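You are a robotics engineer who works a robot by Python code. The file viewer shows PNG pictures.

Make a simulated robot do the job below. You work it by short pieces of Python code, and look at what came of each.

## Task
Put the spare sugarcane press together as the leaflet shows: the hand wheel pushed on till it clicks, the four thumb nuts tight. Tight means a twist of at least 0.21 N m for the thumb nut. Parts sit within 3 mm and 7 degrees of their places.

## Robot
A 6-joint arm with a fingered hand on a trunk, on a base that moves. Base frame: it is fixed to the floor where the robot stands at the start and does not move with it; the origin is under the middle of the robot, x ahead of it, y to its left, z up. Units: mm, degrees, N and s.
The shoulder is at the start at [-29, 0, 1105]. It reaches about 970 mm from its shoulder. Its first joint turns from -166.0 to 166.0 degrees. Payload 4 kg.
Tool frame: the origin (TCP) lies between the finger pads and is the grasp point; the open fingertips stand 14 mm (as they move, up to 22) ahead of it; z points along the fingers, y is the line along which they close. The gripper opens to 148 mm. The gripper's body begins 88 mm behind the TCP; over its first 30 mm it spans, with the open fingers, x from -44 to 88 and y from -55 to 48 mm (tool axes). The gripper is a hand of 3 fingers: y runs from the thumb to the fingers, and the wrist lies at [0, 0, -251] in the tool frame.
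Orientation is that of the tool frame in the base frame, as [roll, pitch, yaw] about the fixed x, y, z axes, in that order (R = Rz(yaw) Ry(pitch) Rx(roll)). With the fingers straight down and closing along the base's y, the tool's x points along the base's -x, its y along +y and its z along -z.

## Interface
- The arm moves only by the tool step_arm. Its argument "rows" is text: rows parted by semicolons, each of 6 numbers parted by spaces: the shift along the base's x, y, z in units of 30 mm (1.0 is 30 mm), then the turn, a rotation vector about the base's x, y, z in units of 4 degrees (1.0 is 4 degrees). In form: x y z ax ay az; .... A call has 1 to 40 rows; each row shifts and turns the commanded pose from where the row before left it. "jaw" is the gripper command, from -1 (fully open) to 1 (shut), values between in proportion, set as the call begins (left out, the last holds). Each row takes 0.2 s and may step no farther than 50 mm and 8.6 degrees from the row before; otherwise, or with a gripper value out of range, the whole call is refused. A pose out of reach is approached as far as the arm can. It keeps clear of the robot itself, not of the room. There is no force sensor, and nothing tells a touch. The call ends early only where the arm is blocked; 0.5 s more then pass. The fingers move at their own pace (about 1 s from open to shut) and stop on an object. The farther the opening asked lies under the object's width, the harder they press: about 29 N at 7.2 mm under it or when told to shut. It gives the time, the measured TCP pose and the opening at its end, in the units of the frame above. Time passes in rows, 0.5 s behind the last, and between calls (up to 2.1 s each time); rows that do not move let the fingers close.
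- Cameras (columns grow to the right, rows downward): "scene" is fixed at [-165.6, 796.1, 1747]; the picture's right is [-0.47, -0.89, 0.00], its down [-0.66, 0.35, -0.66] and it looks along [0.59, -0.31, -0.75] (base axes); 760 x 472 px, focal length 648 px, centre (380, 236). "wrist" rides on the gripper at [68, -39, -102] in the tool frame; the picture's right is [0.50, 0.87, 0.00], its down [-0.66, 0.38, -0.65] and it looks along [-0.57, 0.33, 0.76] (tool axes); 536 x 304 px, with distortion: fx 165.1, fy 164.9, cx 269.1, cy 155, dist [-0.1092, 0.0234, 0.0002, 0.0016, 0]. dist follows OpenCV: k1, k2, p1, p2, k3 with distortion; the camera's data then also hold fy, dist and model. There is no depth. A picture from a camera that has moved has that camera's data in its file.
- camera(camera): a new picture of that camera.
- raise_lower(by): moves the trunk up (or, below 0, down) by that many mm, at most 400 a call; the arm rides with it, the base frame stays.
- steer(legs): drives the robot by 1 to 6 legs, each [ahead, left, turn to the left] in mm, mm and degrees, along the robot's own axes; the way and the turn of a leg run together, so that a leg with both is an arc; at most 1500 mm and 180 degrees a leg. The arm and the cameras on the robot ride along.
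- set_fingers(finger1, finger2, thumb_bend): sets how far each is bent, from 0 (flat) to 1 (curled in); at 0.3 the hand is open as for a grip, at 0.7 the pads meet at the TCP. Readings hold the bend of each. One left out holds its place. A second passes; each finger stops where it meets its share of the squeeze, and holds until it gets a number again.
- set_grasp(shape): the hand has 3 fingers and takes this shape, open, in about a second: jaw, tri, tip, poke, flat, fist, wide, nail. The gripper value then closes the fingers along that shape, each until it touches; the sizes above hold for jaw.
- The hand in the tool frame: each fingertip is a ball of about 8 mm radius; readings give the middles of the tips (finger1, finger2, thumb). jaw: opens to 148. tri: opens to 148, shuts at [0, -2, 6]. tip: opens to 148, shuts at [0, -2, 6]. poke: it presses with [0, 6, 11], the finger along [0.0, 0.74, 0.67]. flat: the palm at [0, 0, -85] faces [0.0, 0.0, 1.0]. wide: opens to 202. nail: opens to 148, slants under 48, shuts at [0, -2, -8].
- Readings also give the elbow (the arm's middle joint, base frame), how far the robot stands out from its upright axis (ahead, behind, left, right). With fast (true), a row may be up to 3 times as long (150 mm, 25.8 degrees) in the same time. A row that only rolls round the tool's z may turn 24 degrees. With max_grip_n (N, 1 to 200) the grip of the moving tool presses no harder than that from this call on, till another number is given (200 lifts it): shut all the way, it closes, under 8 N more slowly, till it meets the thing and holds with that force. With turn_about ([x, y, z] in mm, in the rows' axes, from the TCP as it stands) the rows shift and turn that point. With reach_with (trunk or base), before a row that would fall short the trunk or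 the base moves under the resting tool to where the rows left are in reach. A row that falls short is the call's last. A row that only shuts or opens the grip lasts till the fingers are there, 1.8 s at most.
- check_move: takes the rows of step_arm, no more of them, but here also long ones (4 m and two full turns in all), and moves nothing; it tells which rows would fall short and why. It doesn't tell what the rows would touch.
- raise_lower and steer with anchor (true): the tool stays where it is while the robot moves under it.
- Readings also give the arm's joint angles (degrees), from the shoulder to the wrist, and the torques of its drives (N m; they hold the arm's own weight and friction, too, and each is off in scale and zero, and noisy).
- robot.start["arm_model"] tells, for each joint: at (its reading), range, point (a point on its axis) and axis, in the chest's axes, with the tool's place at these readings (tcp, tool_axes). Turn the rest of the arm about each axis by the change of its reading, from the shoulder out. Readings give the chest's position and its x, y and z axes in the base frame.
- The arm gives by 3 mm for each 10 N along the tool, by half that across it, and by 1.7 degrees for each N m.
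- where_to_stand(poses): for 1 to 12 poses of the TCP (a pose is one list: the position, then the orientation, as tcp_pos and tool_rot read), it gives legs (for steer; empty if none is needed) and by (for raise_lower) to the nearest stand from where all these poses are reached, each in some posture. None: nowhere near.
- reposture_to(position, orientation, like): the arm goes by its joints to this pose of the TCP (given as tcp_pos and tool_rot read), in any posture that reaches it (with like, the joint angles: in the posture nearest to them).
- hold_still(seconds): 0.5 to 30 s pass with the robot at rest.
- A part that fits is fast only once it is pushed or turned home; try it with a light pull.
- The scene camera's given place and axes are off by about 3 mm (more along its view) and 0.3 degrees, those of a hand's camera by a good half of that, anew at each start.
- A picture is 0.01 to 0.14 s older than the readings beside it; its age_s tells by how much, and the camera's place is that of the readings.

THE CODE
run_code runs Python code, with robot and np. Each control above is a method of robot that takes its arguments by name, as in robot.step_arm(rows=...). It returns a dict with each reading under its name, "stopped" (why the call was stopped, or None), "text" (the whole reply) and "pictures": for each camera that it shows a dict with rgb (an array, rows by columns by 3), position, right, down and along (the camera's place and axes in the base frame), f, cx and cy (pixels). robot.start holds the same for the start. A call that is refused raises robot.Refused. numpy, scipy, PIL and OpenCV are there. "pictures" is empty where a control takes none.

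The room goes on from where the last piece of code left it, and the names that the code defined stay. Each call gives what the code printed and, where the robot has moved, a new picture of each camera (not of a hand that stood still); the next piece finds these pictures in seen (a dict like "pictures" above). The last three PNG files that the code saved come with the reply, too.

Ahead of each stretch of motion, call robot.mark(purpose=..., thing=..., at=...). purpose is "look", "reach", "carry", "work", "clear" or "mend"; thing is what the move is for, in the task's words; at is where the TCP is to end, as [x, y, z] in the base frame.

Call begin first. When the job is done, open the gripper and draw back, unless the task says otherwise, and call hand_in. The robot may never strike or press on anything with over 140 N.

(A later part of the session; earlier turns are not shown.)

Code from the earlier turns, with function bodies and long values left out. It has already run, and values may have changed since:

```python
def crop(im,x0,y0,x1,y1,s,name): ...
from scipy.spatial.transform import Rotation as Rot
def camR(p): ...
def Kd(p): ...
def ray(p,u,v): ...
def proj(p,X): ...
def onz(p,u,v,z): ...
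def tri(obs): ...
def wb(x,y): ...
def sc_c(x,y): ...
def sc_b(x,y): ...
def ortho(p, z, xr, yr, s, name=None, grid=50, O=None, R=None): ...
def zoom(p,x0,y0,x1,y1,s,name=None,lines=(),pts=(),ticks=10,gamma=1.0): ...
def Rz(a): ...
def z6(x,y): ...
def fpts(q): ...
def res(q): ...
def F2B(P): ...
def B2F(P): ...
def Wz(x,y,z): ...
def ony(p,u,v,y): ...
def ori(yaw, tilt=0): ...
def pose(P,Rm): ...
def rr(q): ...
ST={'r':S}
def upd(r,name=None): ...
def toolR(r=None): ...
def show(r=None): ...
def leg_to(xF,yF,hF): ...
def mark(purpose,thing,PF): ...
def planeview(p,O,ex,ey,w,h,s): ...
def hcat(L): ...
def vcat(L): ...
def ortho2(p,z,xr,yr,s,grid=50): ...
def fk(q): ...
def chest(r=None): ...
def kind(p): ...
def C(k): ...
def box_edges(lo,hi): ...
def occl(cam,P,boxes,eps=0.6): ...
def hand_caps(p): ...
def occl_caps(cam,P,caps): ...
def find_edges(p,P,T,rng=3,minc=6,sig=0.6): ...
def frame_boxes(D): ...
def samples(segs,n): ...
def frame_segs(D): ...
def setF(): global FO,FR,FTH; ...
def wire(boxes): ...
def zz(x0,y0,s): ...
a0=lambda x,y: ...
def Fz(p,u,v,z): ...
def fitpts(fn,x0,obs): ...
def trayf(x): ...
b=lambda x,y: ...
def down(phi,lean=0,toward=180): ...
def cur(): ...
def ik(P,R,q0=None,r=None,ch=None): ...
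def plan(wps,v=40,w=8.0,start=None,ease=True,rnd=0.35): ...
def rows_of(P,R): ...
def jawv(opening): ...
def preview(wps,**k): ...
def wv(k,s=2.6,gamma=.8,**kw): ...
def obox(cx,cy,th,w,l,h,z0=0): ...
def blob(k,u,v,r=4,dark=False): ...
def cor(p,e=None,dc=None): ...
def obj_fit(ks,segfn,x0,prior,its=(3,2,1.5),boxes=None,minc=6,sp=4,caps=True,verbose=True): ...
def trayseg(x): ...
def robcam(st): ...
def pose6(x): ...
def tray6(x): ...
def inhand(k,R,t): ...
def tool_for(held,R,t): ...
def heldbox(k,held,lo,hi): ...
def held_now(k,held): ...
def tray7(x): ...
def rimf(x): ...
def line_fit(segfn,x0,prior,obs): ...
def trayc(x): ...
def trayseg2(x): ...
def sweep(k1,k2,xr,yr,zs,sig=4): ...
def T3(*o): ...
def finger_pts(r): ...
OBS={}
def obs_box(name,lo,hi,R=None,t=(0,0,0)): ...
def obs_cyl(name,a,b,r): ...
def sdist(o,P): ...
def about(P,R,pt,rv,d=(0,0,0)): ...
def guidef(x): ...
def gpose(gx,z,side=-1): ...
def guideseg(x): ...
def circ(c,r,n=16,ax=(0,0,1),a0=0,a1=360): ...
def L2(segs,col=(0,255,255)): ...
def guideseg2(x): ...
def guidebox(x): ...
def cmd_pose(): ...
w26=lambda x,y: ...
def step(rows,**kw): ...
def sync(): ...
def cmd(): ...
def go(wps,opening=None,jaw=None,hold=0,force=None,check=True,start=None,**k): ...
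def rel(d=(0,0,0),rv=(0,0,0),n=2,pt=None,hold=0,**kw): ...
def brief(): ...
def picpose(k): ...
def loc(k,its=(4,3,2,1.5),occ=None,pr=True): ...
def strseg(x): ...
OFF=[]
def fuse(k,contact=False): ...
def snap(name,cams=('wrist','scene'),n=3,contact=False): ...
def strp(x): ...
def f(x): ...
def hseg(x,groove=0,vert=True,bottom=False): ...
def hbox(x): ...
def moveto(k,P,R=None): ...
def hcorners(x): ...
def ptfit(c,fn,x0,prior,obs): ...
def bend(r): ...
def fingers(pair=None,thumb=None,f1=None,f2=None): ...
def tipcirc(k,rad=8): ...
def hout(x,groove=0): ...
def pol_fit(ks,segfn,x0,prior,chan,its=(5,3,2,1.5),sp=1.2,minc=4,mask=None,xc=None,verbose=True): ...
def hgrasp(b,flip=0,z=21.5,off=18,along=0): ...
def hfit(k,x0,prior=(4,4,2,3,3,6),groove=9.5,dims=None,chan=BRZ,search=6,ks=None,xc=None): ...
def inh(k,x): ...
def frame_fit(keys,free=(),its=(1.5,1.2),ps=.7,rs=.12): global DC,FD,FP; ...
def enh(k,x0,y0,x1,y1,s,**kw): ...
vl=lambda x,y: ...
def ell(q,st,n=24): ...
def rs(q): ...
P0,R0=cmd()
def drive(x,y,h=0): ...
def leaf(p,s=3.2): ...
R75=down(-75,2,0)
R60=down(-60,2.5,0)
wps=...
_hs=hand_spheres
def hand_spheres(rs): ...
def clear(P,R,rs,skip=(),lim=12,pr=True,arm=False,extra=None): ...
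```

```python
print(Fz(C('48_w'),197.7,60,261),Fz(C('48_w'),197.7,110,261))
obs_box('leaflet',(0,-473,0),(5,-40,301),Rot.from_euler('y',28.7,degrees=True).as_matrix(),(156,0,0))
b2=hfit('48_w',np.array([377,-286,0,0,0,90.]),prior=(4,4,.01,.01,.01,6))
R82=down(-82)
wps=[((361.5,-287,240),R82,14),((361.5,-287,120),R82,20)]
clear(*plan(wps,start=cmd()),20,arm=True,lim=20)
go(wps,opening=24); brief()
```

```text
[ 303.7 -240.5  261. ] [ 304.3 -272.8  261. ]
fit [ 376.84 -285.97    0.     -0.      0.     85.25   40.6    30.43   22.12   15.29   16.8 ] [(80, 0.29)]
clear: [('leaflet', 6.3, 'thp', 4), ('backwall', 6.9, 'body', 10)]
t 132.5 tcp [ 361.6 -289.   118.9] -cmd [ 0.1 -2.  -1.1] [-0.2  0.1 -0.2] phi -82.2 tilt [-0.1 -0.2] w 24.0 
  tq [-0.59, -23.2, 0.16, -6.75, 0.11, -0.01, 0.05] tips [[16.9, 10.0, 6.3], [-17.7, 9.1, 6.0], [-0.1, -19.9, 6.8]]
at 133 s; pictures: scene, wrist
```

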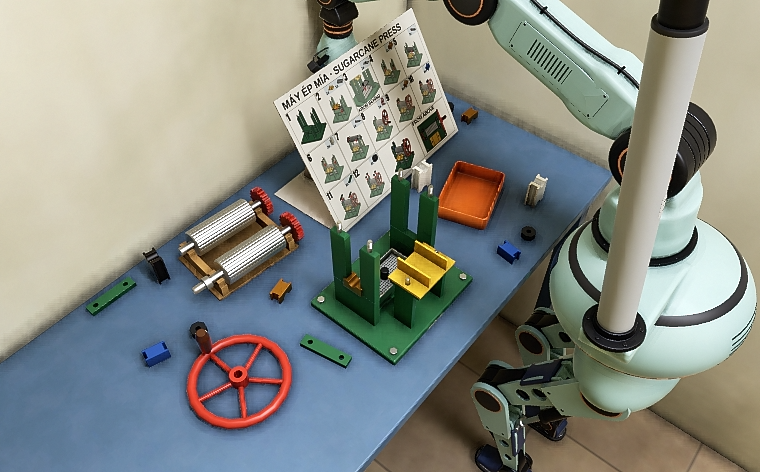

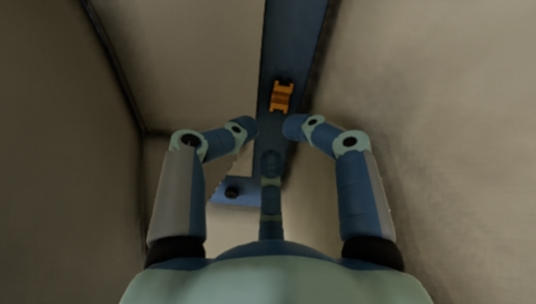

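```python
snap('49')
brief()
print(cur())
wv('49_w')
import inspect
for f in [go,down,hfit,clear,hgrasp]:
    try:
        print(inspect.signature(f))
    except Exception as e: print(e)
print(b2)
```

```text
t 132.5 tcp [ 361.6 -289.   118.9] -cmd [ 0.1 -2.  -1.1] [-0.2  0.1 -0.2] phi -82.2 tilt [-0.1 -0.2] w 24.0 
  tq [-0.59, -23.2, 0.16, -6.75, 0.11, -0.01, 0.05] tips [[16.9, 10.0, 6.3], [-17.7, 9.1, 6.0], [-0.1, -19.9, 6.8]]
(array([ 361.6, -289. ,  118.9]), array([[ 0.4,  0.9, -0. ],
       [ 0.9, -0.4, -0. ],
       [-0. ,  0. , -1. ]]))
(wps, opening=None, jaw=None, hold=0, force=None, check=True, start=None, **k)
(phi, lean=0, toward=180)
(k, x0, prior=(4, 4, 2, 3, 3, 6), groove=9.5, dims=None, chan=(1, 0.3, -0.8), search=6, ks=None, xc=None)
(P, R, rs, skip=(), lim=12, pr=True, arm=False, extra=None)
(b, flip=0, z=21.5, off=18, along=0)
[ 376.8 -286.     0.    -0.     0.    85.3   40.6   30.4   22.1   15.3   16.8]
at 133 s; pictures: none, as the robot has not moved
```

View /tmp/wv.png

```text
The path /tmp/wv.png does not exist. Please provide a valid path.
```

```python
import inspect
wv('49_w',name='a.png',lines=L2(hseg(b2,9.5)))
```

```text
at 133 s; pictures: a.png
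```

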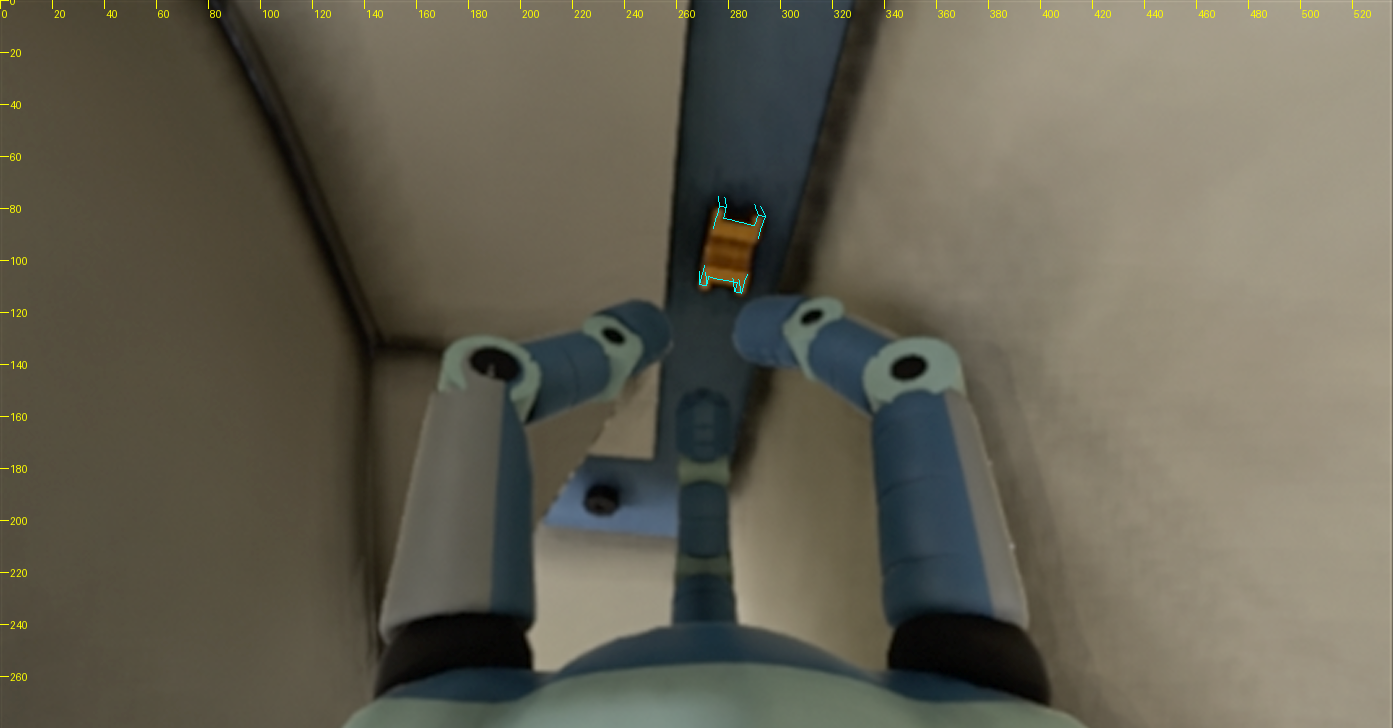

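```python
print({k:v for k,v in OBS.items() if k in('leaflet','foot')}, list(OBS))
b2n=hfit('49_w',b2,prior=(4,4,.3,.3,.3,6),search=3)
zoom(C('49_w'),240,60,320,130,10,'a.png',lines=L2(hseg(b2n,9.5)),gamma=.7)
```

```text
{'leaflet': ('box', array([   0., -473.,    0.]), array([  5., -40., 301.]), array([[ 0.9,  0. ,  0.5],
       [ 0. ,  1. ,  0. ],
       [-0.5,  0. ,  0.9]]), array([156.,   0.,   0.])), 'foot': ('box', array([ 157., -473.,    0.]), array([343., -40.,   3.]), array([[1., 0., 0.],
       [0., 1., 0.],
       [0., 0., 1.]]), array([0., 0., 0.]))} ['base', 'shelf', 'wallL', 'postLB', 'postLF', 'wallR', 'postRB', 'postRF', 'legL', 'legR', 'studLB', 'studRB', 'studLF', 'studRF', 'table', 'backwall', 'rightwall', 'leaflet', 'tray', 'orange', 'spA', 'spB', 'guide', 'gwL', 'gwR', 'knob', 'cradle', 'rollU', 'gearU', 'gus1', 'gus2', 'foot', 'lowL']
fit [ 376.87 -286.62    0.27   -0.05    0.29   88.48   40.61   30.43   22.13   15.28   16.81] [(80, 0.34)]
at 133 s; pictures: a.png
```

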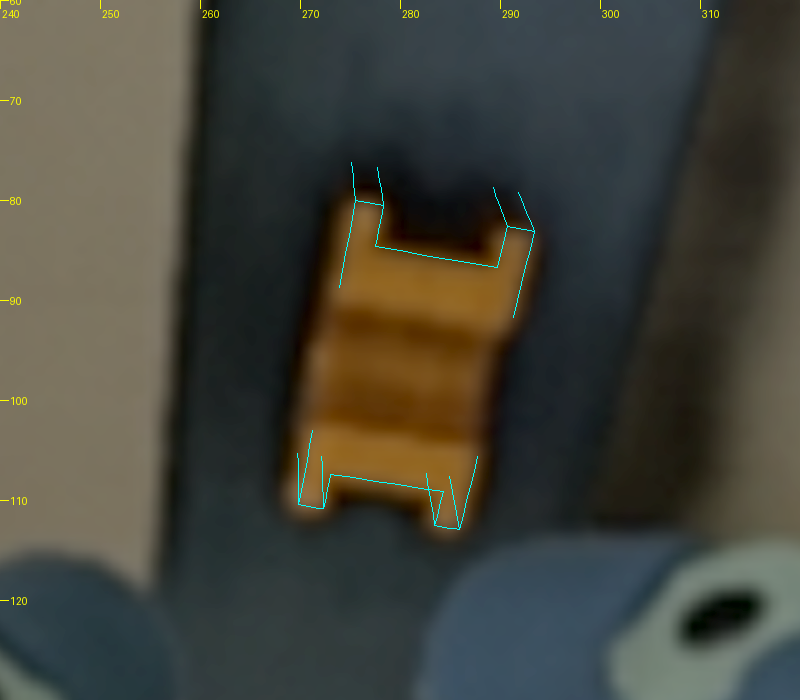

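```python
b2=b2n.copy(); b2[2:5]=0
Rg=down(-61.5,2.5,0); Pg=np.array([361.5,-286.3,22.5])
wps=[((361.5,-287,80),down(-70,1.5,0)),(Pg+[0,0,22],Rg)]
P,R=plan(wps,start=cmd(),v=25)
clear(P,R,(37,37,37),arm=True,lim=20)
clear([Pg],[Rg],(37,37,37),arm=True,lim=20)
preview(wps+[(Pg,Rg)],start=cmd())
```

```text
clear: [('backwall', -0.2, 'f1p', 0), ('leaflet', 18.1, 'body', 0)]
clear: [('backwall', 1.9, 'body', 0), ('foot', 2.7, 'thd', 0), ('table', 3.1, 'f1d', 0), ('leaflet', 6.1, 'forearm', 0)]
5 rows; qmin [ 1.5 53.6  0.  46.4  0.2 62.3 -0.3] qmax [ 1.6 65.1  0.  53.4  0.3 64.4 20.1] end [ 1.5 65.1  0.  46.4  0.2 62.3 -0.3] err 0.0
at 133 s; pictures: none, as the robot has not moved
```

```python
mark('reach','lower bearing block',Pg)
wps=[((360.5,-287,85),down(-68,1.2,0)),(Pg+[-0.5,0,22],Rg)]
go(wps,opening=57,v=22,w=6)
brief(); snap('50',cams=('wrist',))
b=hfit('50_w',b2,prior=(4,4,.3,.3,.3,6),search=3)
wv('50_w',name='a.png',lines=L2(hseg(b,9.5)))
```

```text
t 134.2 tcp [ 361.4 -286.6   42.3] -cmd [ 0.4 -0.3 -2.2] [-0.   0.1 -0.1] phi -61.6 tilt [-2.6 -0. ] w 56.6 
  tq [-0.19, -25.35, 0.12, -6.8, 0.18, 0.02, 0.04] tips [[31.5, 18.6, 5.6], [-32.7, 18.3, 5.8], [-0.1, -37.4, 6.6]]
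fit [ 377.69 -287.78    0.64   -0.18    0.56   88.07   40.61   30.44   22.14   15.28   16.82] [(74, 0.29)]
at 134 s; pictures: scene, wrist, a.png
```

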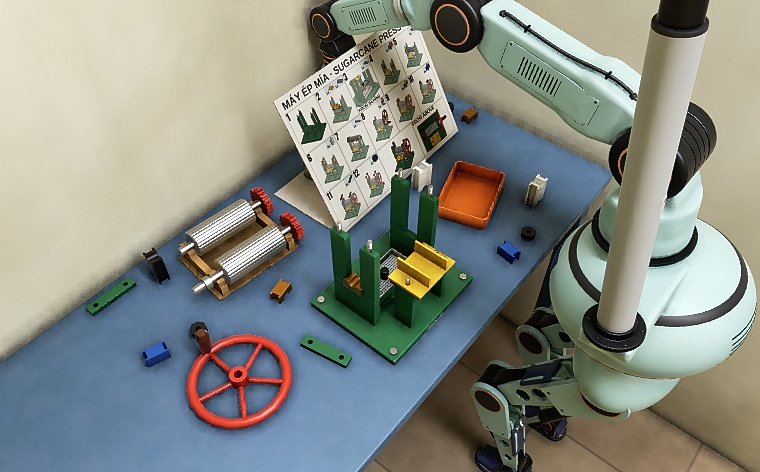

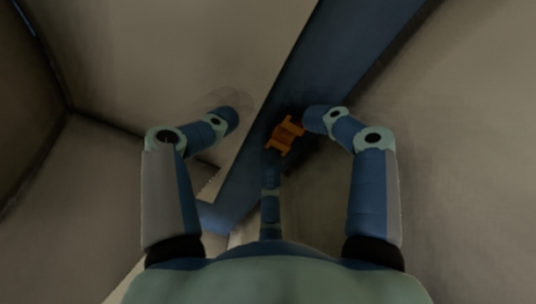

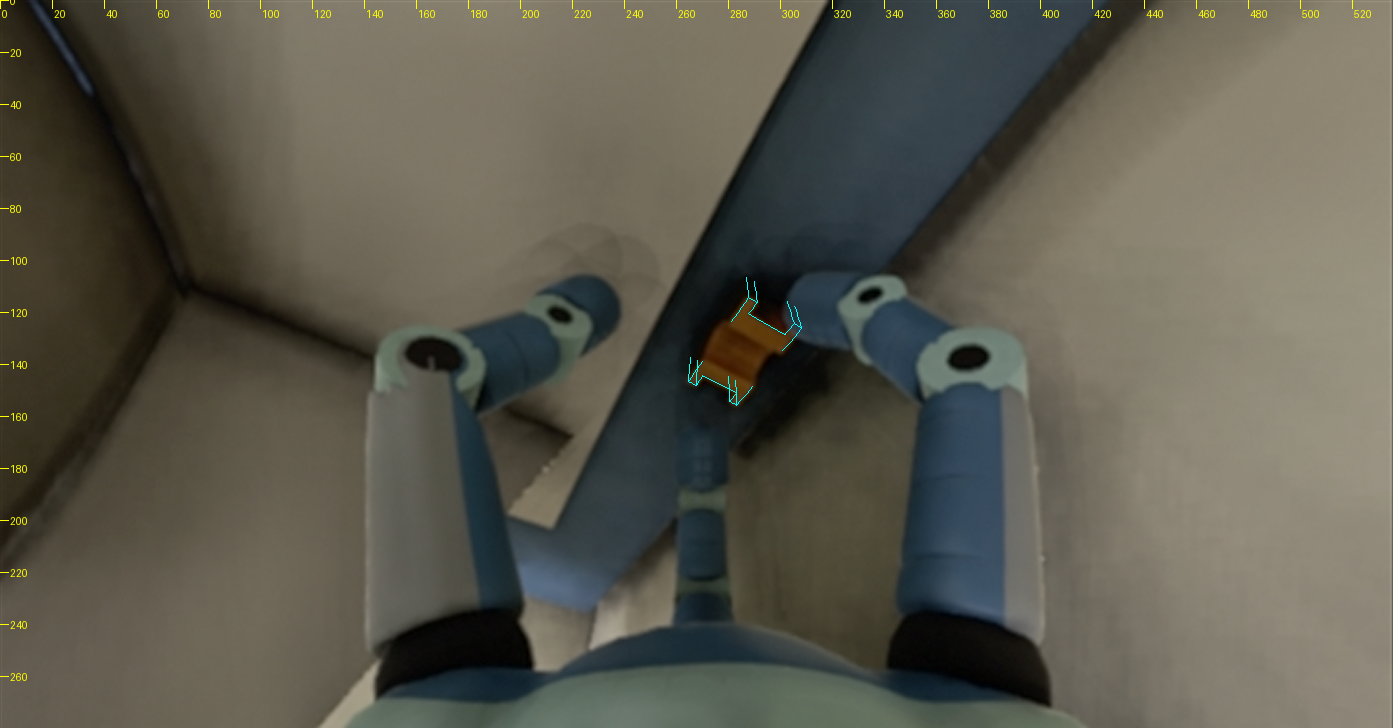

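```python
rel((0.6,-0.9,-19.5),n=3); brief()
step(['0 0 0 0 0 0'],jaw=1,max_grip_n=15); brief()
snap('51',cams=('wrist',),contact=True)
b=hfit('51_w',b2,prior=(4,4,1,2,2,8),search=6)
zoom(C('51_w'),190,80,370,230,6,'a.png',lines=L2(hseg(b,9.5)),gamma=.6)
```

```text
t 135.3 tcp [ 361.1 -288.4   24.5] -cmd [-0.5 -1.2 -0.5] [-0.   0.1 -0.2] phi -61.7 tilt [-2.6 -0. ] w 56.6 
  tq [-0.7, -24.18, 0.25, -6.99, 0.11, 0.21, 0.07] tips [[31.5, 18.6, 5.6], [-32.7, 18.3, 5.8], [-0.1, -37.4, 6.6]]
t 138.1 tcp [ 361.3 -288.3   24.3] -cmd [-0.3 -1.1 -0.7] [-0.   0.1 -0.2] phi -61.7 tilt [-2.6 -0. ] w 16.8 
  tq [-0.37, -25.22, 0.12, -7.12, 0.12, 0.11, 0.03] tips [[19.6, 8.4, 4.4], [-19.4, 7.0, 4.4], [-0.5, -0.9, 2.0]]
fit [ 372.19 -287.79    1.31   -5.57   -3.7    89.95   40.6    30.39   22.12   15.3    16.8 ] [(57, 0.25)]
at 138 s; pictures: scene, wrist, a.png
```

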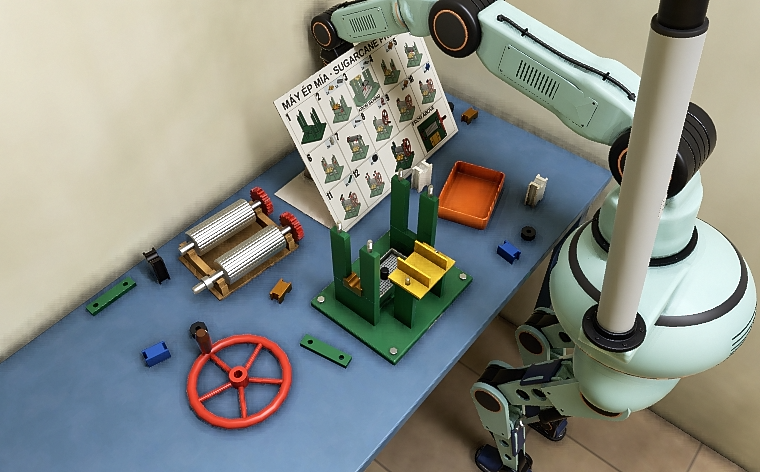

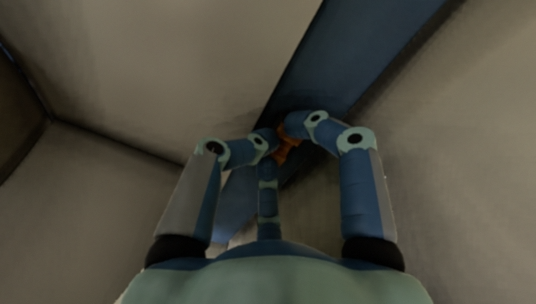

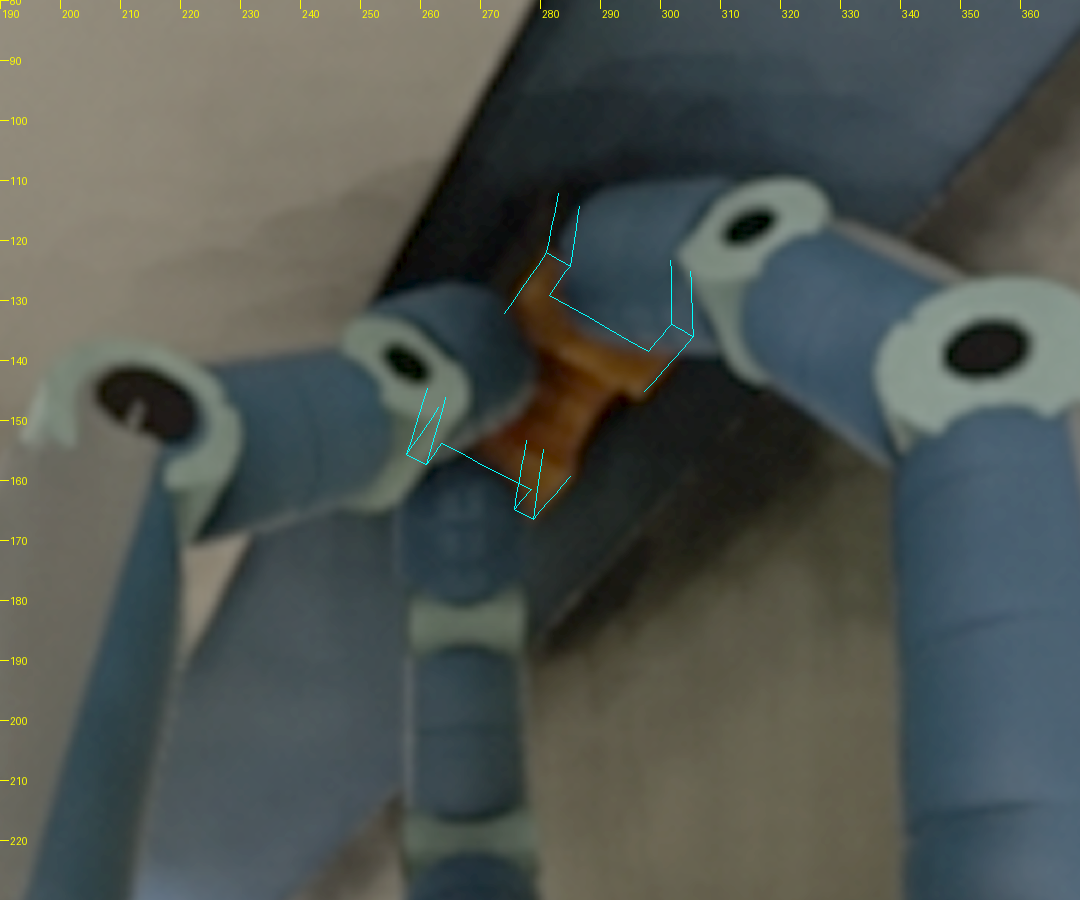

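```python
step(['0 0 0 0 0 0'],jaw=jawv(36))
rel((0.3,0.3,-3.6),n=1); brief()
step(['0 0 0 0 0 0'],jaw=1,max_grip_n=15); brief()
snap('52',cams=('wrist',),contact=True)
zoom(C('52_w'),190,80,370,230,6,'a.png',gamma=.6)
```

```text
t 140.1 tcp [ 360.9 -287.5   22.4] -cmd [-1.  -0.6  1. ] [ 0.1 -0.  -0.2] phi -61.7 tilt [-2.5  0.1] w 34.2 
  tq [-0.5, -23.67, 0.14, -6.86, -0.05, 0.03, 0.08] tips [[22.4, 11.8, 6.5], [-21.5, 12.5, 5.4], [0.0, -25.9, 5.7]]
t 142.1 tcp [ 360.8 -287.2   22.1] -cmd [-1.1 -0.3  0.7] [ 0.1  0.1 -0.3] phi -61.8 tilt [-2.6  0.1] w 17.4 
  tq [-0.47, -24.44, 0.19, -6.98, 0.14, 0.17, 0.02] tips [[19.9, 8.8, 5.1], [-19.4, 9.6, 5.3], [-0.1, -1.0, 2.2]]
at 142 s; pictures: scene, wrist, a.png
```

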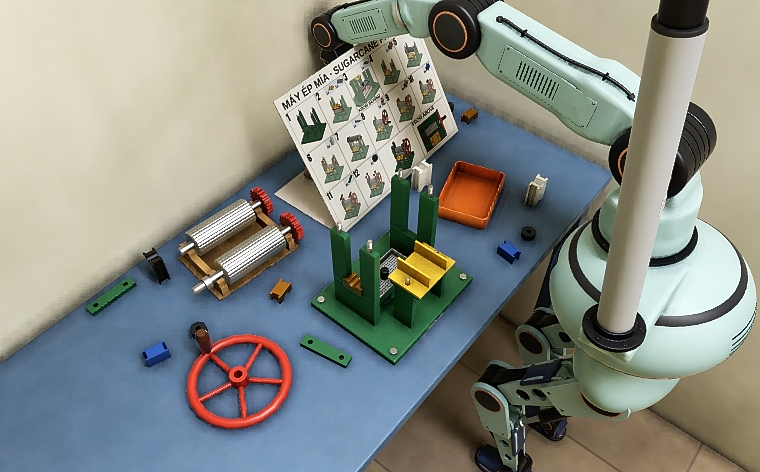

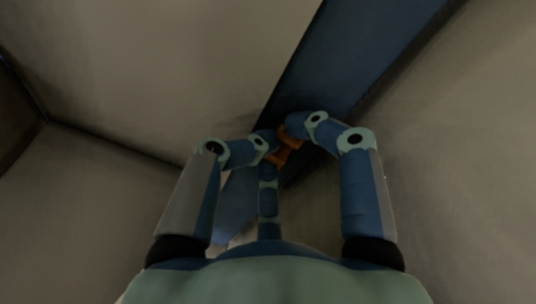

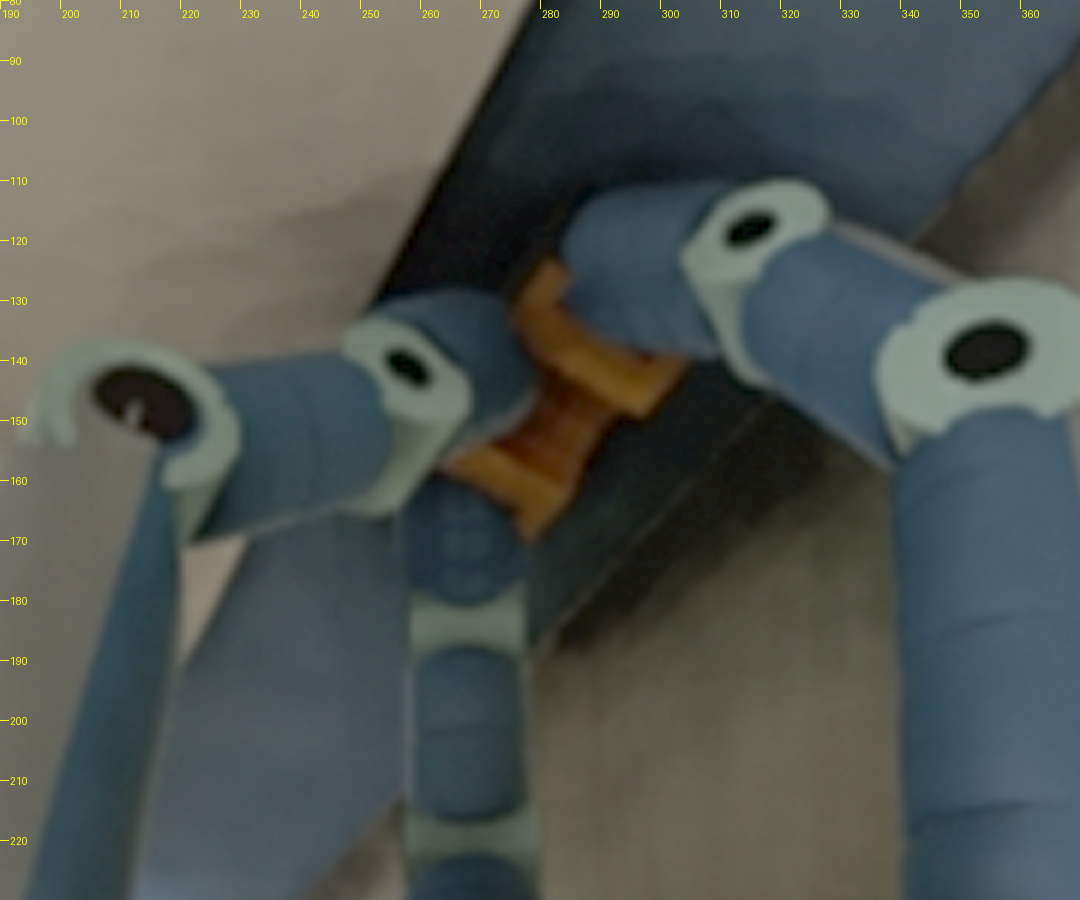

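```python
mark('carry','lower bearing block',(70,-465,22))
go([((361,-287,48),down(-64,2.0,0))],v=12,w=3); brief()
snap('53',cams=('wrist',))
hcat([zoom(C(k),230,100,330,200,6,gamma=.6) for k in('52_w','53_w')]).save('a.png')
```

```text
t 143.4 tcp [ 360.1 -288.    48.7] -cmd [-0.9 -1.   0.7] [ 0.2 -0.1  0.1] phi -63.9 tilt [-1.9  0.2] w 17.2 
  tq [0.27, -24.64, 0.2, -7.25, 0.14, 0.12, -0.01] tips [[19.9, 8.8, 5.1], [-19.8, 7.7, 5.2], [-0.1, -1.0, 2.2]]
at 143 s; pictures: scene, wrist, a.png
```

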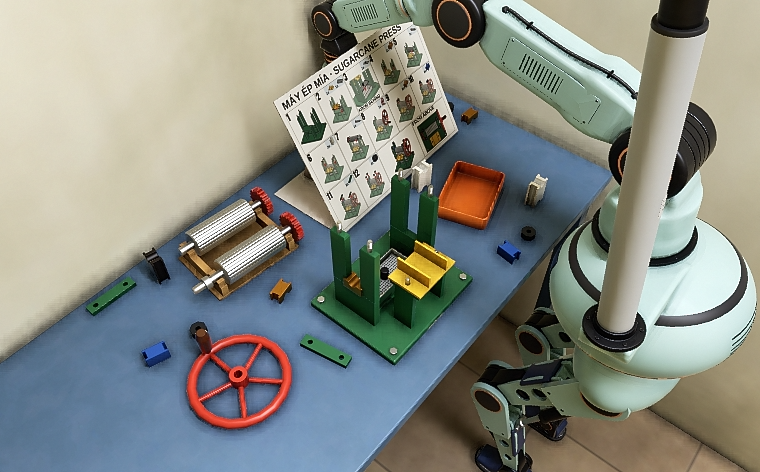

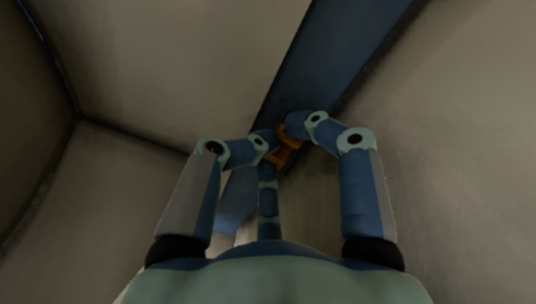

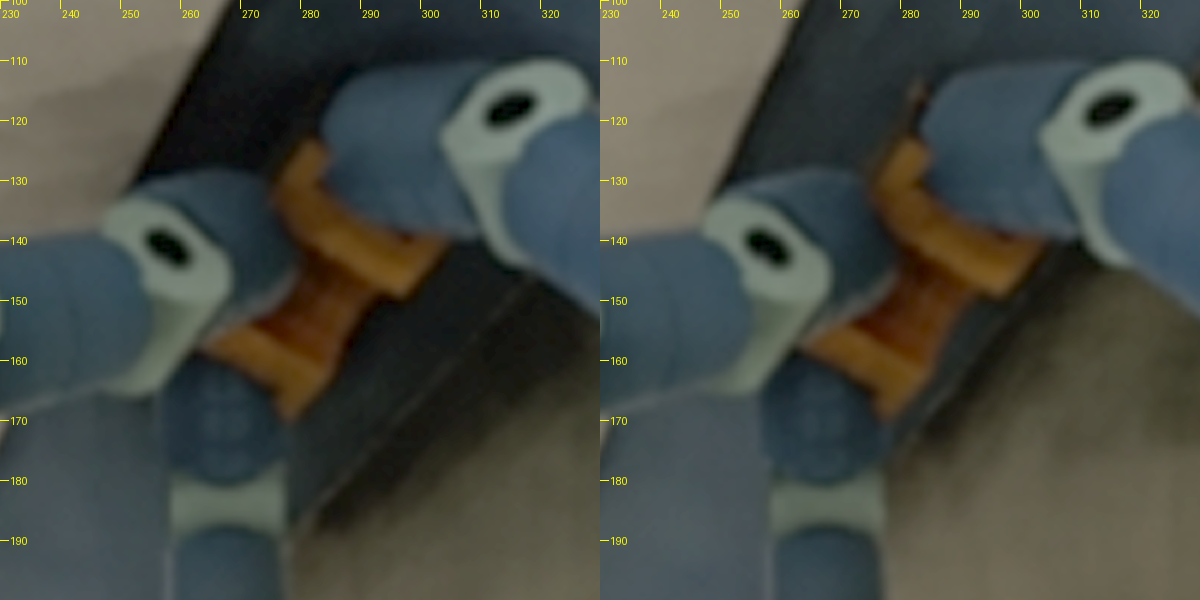

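```python
print(OBS['orange'],OBS['spA'],OBS['spB'],sep='\n')
for xy in[(60,-175),(20,-175),(-40,-175),(110,-170)]:
    for flip,phi in((0,-150),(1,30)):
        P_,R_=hgrasp(np.array([xy[0],xy[1],0,0,0,0]),flip,22,17.8,11)
        print(xy,phi,end=' '); clear([P_],[R_],(9,9,43),skip=('table',),lim=25)
wps=[((361.5,-288,105),down(-82)),((361.5,-288,300),down(-82)),((250,-240,325),down(-105)),((80,-175,200),down(-150)),((60,-168,40),down(-150))]
P,R=plan(wps,start=cmd(),v=35,rnd=.2); clear(P,R,(22,22,8),arm=True,lim=25); preview(wps,start=cmd(),v=35)
```

```text
('box', array([-56., -76.,   0.]), array([56., 76., 33.]), array([[ 1. , -0.3,  0. ],
       [ 0.3,  1. ,  0. ],
       [ 0. ,  0. ,  1. ]]), array([   8., -296.,    0.]))
('box', array([-11., -22.,   0.]), array([11., 22., 56.]), array([[ 1. , -0.2,  0. ],
       [ 0.2,  1. ,  0. ],
       [ 0. ,  0. ,  1. ]]), array([ -96., -383.,    0.]))
('box', array([-11., -22.,   0.]), array([11., 22., 56.]), array([[ 1. , -0.1,  0. ],
       [ 0.1,  1. ,  0. ],
       [ 0. ,  0. ,  1. ]]), array([ 115., -264.,    0.]))
(60, -175) -150 clear: [('orange', 10.8, 'f2m', 0), ('base', 17.3, 'thd', 0), ('spB', 23.7, 'f1p', 0)]
(60, -175) 30 clear: [('base', 21.5, 'f1d', 0), ('orange', 22.7, 'thd', 0)]
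(20, -175) -150 clear: [('orange', -1.5, 'f1d', 0), ('base', 17.3, 'thd', 0)]
(20, -175) 30 clear: [('orange', -4.4, 'thd', 0), ('base', 21.5, 'f1d', 0), ('postRB', 22.9, 'body', 0)]
(-40, -175) -150 clear: [('orange', 12.7, 'f1m', 0), ('base', 17.3, 'thd', 0)]
(-40, -175) 30 clear: [('orange', 13.0, 'thm', 0), ('base', 21.5, 'f1d', 0), ('postRF', 22.9, 'body', 0)]
(110, -170) -150 clear: [('leaflet', 14.1, 'cam', 0), ('foot', 18.1, 'f1d', 0)]
(110, -170) 30 clear: [('foot', 18.1, 'f2d', 0), ('leaflet', 18.4, 'f2d', 0), ('spB', 18.6, 'thp', 0)]
clear: [('backwall', 3.2, 'body', 0), ('leaflet', 7.9, 'body', 5), ('orange', 16.2, 'f2d', 25), ('table', 21.5, 'f1d', 25)]
25 rows; qmin [-14.7  10.7   0.   43.   -8.4  15.    2.1] qmax [  1.7  61.8   0.  126.8   0.3  83.5 112.4] end [-14.7  30.1   0.  126.8  -8.4  15.  112.4] err 0.0
at 143 s; pictures: none, as the robot has not moved
```

```python
Rs=down(-150,2.5,-90); Ps=np.array([88,-165,22.5])
mark('carry','lower bearing block',Ps)
wps=[((361.5,-288,105),down(-82),25),((361.5,-288,315),down(-82),35),((240,-235,335),down(-104),35),((100,-172,190),down(-140),38),(Ps+[0,0,60],Rs,35),(Ps+[0,0,8],Rs,18)]
P,R=plan(wps,start=cmd(),rnd=.25); clear(P,R,(22,22,8),arm=True,lim=25,extra=(np.array([[0,11,12.]]),np.array([22.])))
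go(wps,rnd=.25); brief(); snap('54',cams=('wrist',))
hcat([zoom(C(k),230,100,330,200,6,gamma=.6) for k in('53_w','54_w')]).save('a.png')
```

```text
clear: [('table', -4.0, 'held', 26), ('backwall', 3.2, 'body', 0), ('leaflet', 8.0, 'body', 5), ('foot', 21.4, 'held', 0)]
t 149.1 tcp [  86.9 -167.3   31.3] -cmd [-1.1 -2.3  0.8] [ 0.1 -0.  -0.1] phi -150.1 tilt [0.  2.6] w 0.0 
  tq [-1.16, -16.83, 0.27, -2.89, 0.06, -0.08, 0.03] tips [[10.5, 6.1, 6.3], [-10.9, 7.1, 5.9], [0.0, -3.4, 5.8]]
at 149 s; pictures: scene, wrist, a.png
```

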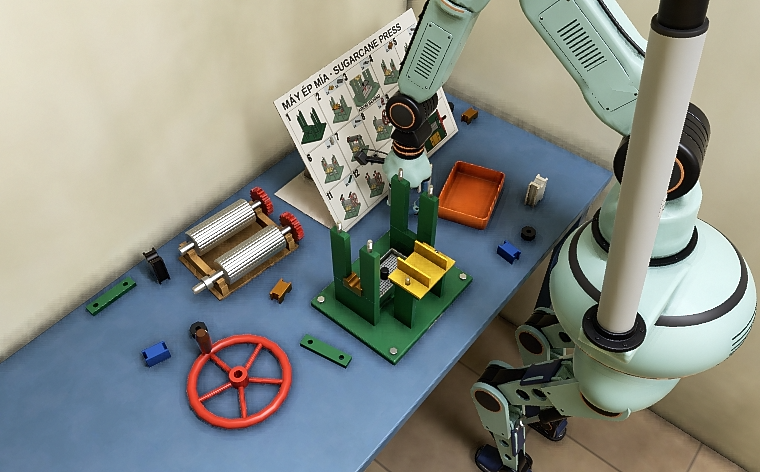

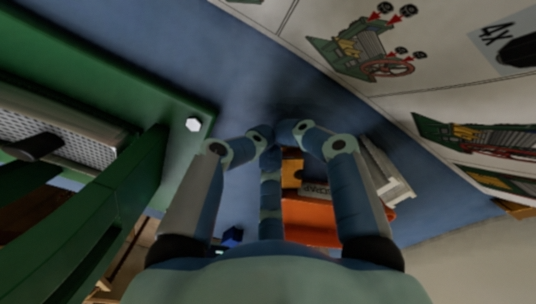

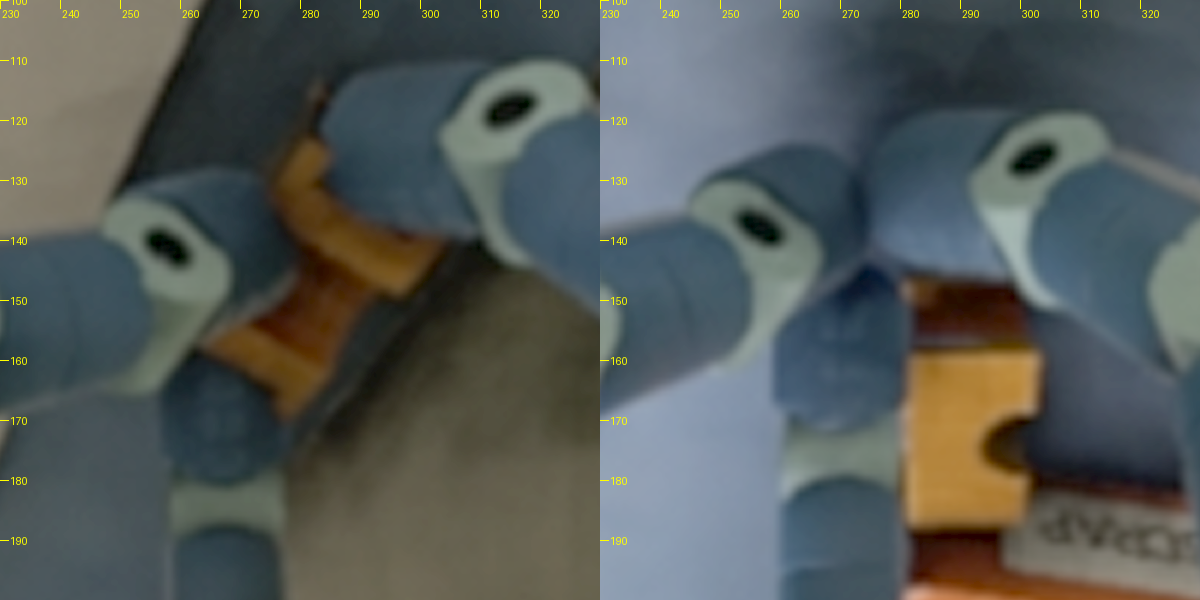

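```python
snap('54')
loc('54_w')
print(Fz(C('54_w'),292,173,22),Fz(C('54_w'),282,159,22),Fz(C('54_w'),303,159,22),Fz(C('54_w'),282,187,22),Fz(C('54_w'),301,187,22))
zoom(C('54_w'),230,110,420,260,6,'a.png',gamma=.7)
zoom(C('54_s'),370,130,560,270,6,'b.png',gamma=.8)
```

```text
loc 54_w 178 0.37 e [0.44, 0.36, 0.88, 0.21, -0.09, 0.01] tcp [  88.4 -167.8   30.4] -meas [ 1.6 -0.5 -1. ] -cmd [ 0.4 -2.8 -0.1]
[  65.8 -205.3   22. ] [  75.9 -187.1   22. ] [  85.9 -203.2   22. ] [  42.7 -208.7   22. ] [  53.4 -225.8   22. ]
at 149 s; pictures: a.png, b.png
```

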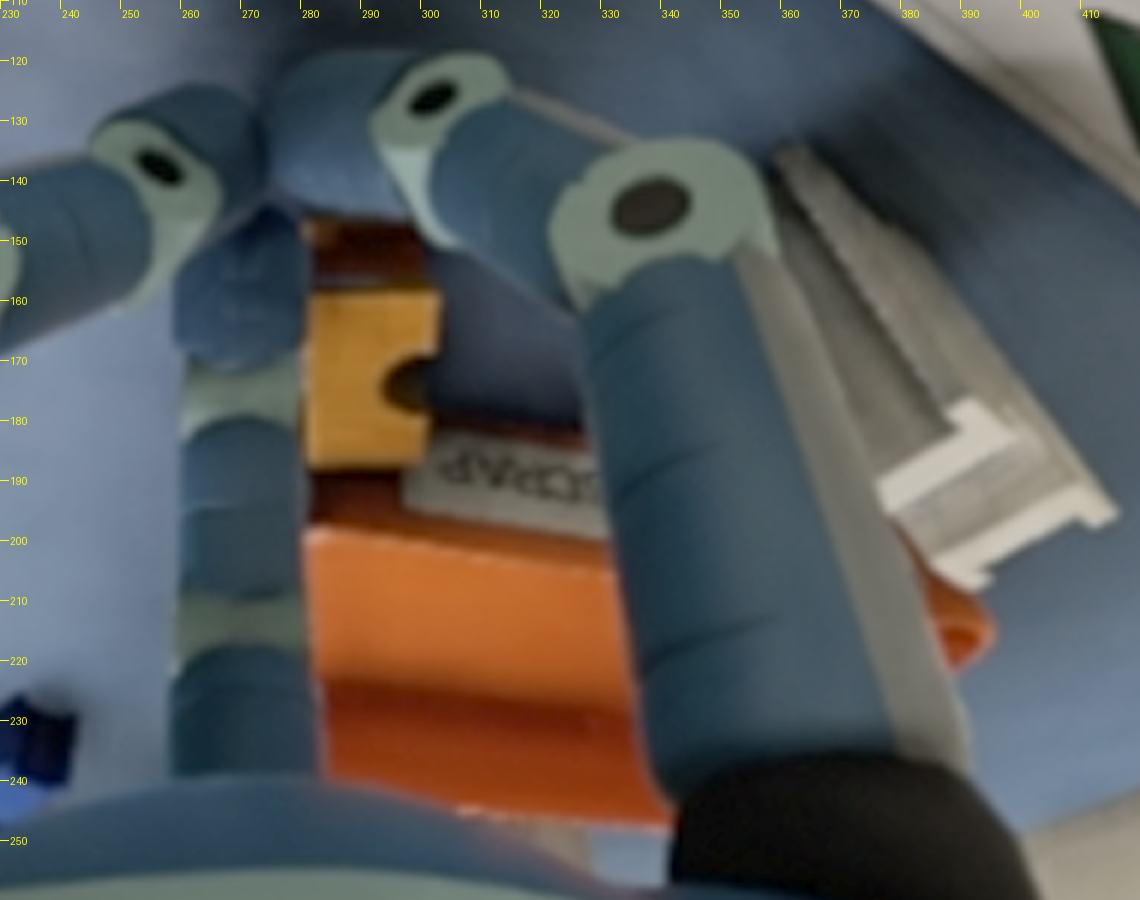

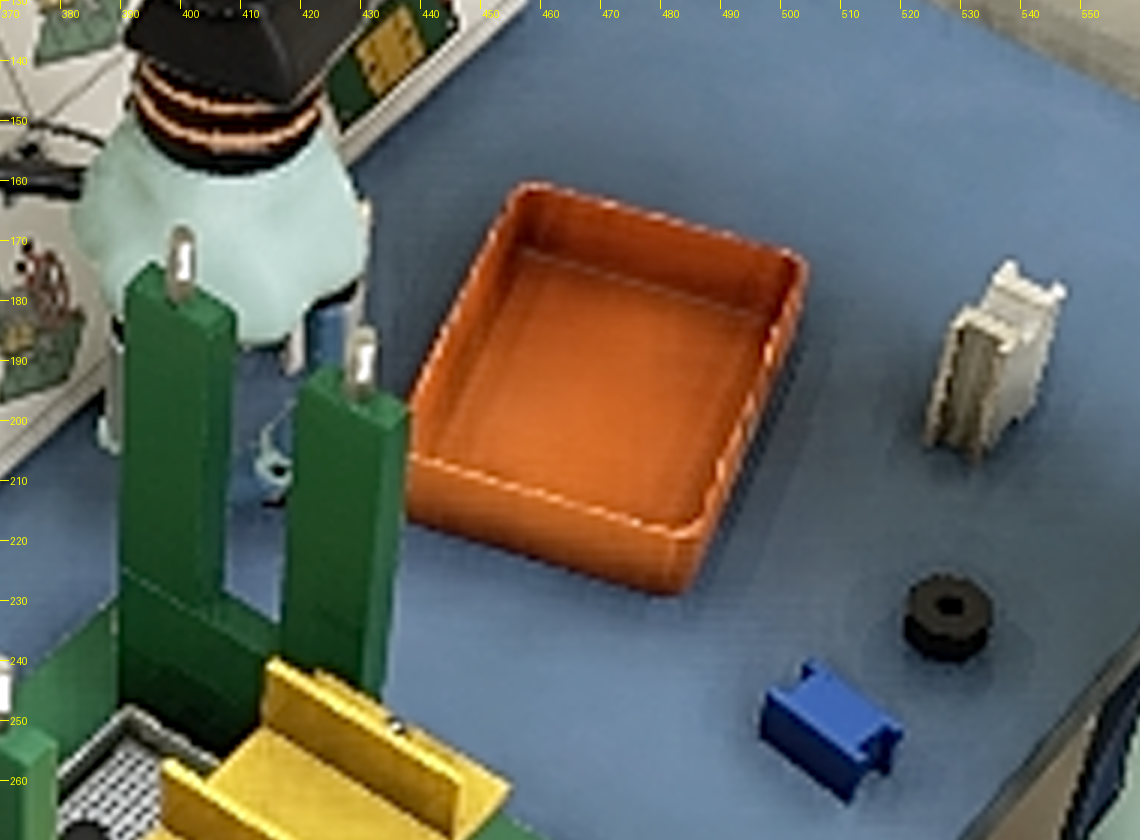

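```python
nG=np.array([np.cos(np.radians(-56)),np.sin(np.radians(-56)),0]); fc=np.array([69.6,-214.5,0])
Rt=down(-116); Pt=fc+8*nG+[0,0,50]
wps=[((87,-172,52),down(-142)),(Pt,Rt)]
P,R=plan(wps,start=cmd(),v=18,rnd=.2); clear(P,R,(11,11,60),lim=20); clear([Pt-[0,0,26]],[Rt],(11,11,60),lim=20)
mark('mend','lower bearing block',Pt)
go(wps,v=18,w=6,rnd=.2,opening=6); fingers(pair=11,thumb=60); brief()
snap('55',cams=('wrist',)); loc('55_w')
zoom(C('55_w'),200,70,380,220,6,'a.png',gamma=.7)
```

```text
clear: [('base', 5.0, 'thd', 0), ('table', 11.7, 'f1d', 0), ('orange', 12.3, 'f2d', 7), ('spB', 17.2, 'f1d', 7)]
clear: [('table', 5.5, 'f1d', 0), ('orange', 10.3, 'f2m', 0), ('spB', 13.5, 'f1m', 0)]
t 152.5 tcp [  75.  -221.    51.2] -cmd [0.9 0.1 1.2] [ 0.2  0.  -0.1] phi -116.1 tilt [-0.   0.2] w 39.0 
  tq [-0.79, -15.4, 0.17, -3.13, 0.1, 0.03, 0.02] tips [[10.1, 6.4, 5.7], [-10.9, 7.1, 5.9], [-0.6, -47.3, 8.9]]
loc 55_w 83 0.29 e [1.43, 0.23, 1.6, 0.1, -0.17, -0.12] tcp [  75.9 -222.7   52.1] -meas [ 0.9 -1.7  0.9] -cmd [ 1.9 -1.6  2.1]
at 152 s; pictures: scene, wrist, a.png
```

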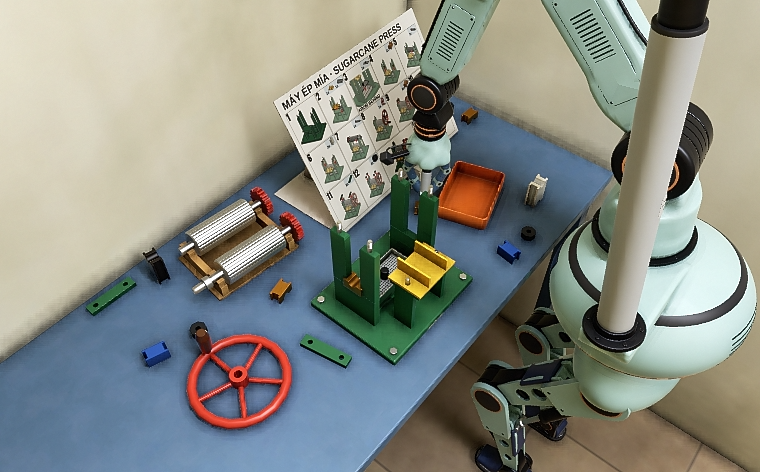

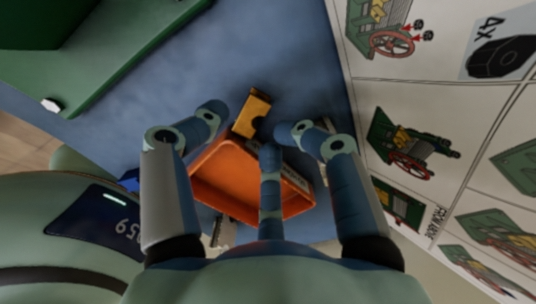

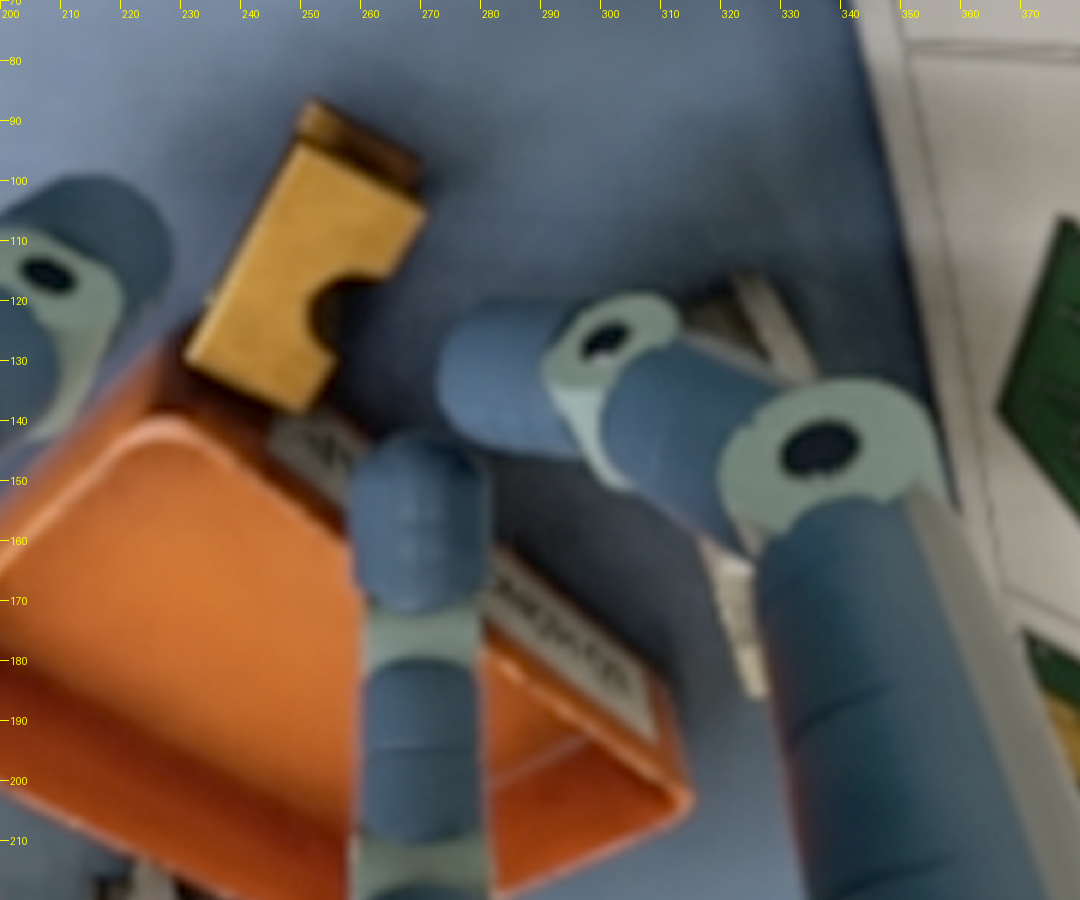

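```python
c=C('55_w')
for n,uv in dict(b0=(249.5,93.5),g0=(271,105),b1=(230.8,129.5),g1=(250.3,139),e0=(264.5,116.5),e1=(255.7,129),gb=(252.3,120),low0=(252.3,86.3)).items(): print(n,Fz(c,*uv,22 if n!='low0' else 0))
print(T3(('54_w',303.3,158.5),('55_w',271,105)),T3(('54_w',301,187.5),('55_w',250.3,139)))
print(ST['r']['text'])
```

```text
b0 [  74.5 -187.3   22. ]
g0 [  85.8 -204.2   22. ]
b1 [  41.1 -209.3   22. ]
g1 [  52.2 -227.2   22. ]
e0 [  75.9 -211.5   22. ]
e1 [  62.5 -219.5   22. ]
gb [  64.4 -209.7   22. ]
low0 [  74.4 -188.7    0. ]
(array([  85.3, -204.7,   20. ]), array([ 0.4,  0.1, -0.3, -0.2])) (array([  51.5, -227.7,   20.7]), array([ 0.2,  0.1, -0.2, -0.2]))
t: 152.5
tcp_pos: [630.1, 263.4, 810.2]
tool_rot: [-179.8, -0.1, 56.3]
grip_width: 39.0
shape: fingers
bend: [0.68, 0.68, 0.53]
fingertips: [[10.1, 6.4, 5.7], [-10.9, 7.1, 5.9], [-0.6, -47.3, 8.9]]
joint angles: [-6.7, 28.5, 0.0, 126.1, -2.6, 16.9, 65.0]
joint torques: [-0.79, -15.4, 0.17, -3.13, 0.1, 0.03, 0.02]
elbow: [516.3, 190.2, 1379.6]
trunk travel left (down, up): [-256.0, 61.0]
robot x, y, heading: [312.2, 85.4, 22.0]
stands out: [417.0, 290.0, 333.0, 260.0]
chest position: [258.8, 62.4, 1108.7]
chest axes: [[0.9158, 0.3727, -0.1496], [-0.3769, 0.9262, 0.0], [0.1386, 0.0564, 0.9887]]
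at 152 s; pictures: none, as the robot has not moved
```

```python
nG=np.array([np.cos(np.radians(-55.6)),np.sin(np.radians(-55.6)),0]); aG=np.array([np.cos(np.radians(34.4)),np.sin(np.radians(34.4)),0])
rel(-2.0*nG-1.3*aG+[0,0,-29.5],n=3); brief()
snap('56',cams=('wrist',)); loc('56_w')
c=C('56_w'); X=np.array([[74.5,-187.6,21.5],[85.6,-204.5,21.5],[52,-227.4,21.5],[41.1,-209.5,21.5],[74.5,-187.6,21.5]])
zoom(c,200,90,340,210,7,'a.png',gamma=.7,lines=[F2B(X)])
```

```text
t 153.6 tcp [  72.6 -221.8   20. ] -cmd [ 0.8 -1.6 -0.5] [ 0.2  0.  -0.1] phi -116.1 tilt [-0.   0.2] w 52.8 
  tq [-0.75, -16.09, 0.09, -1.88, 0.19, 0.12, 0.0] tips [[10.1, 6.4, 5.7], [-10.9, 7.1, 5.9], [-0.4, -61.7, 5.7]]
loc 56_w 77 0.16 e [0.02, 0.17, 0.03, 0.03, 0.05, -0.03] tcp [  74.  -220.8   21.1] -meas [1.4 1.  1.1] -cmd [ 2.2 -0.5  0.6]
at 154 s; pictures: scene, wrist, a.png
```

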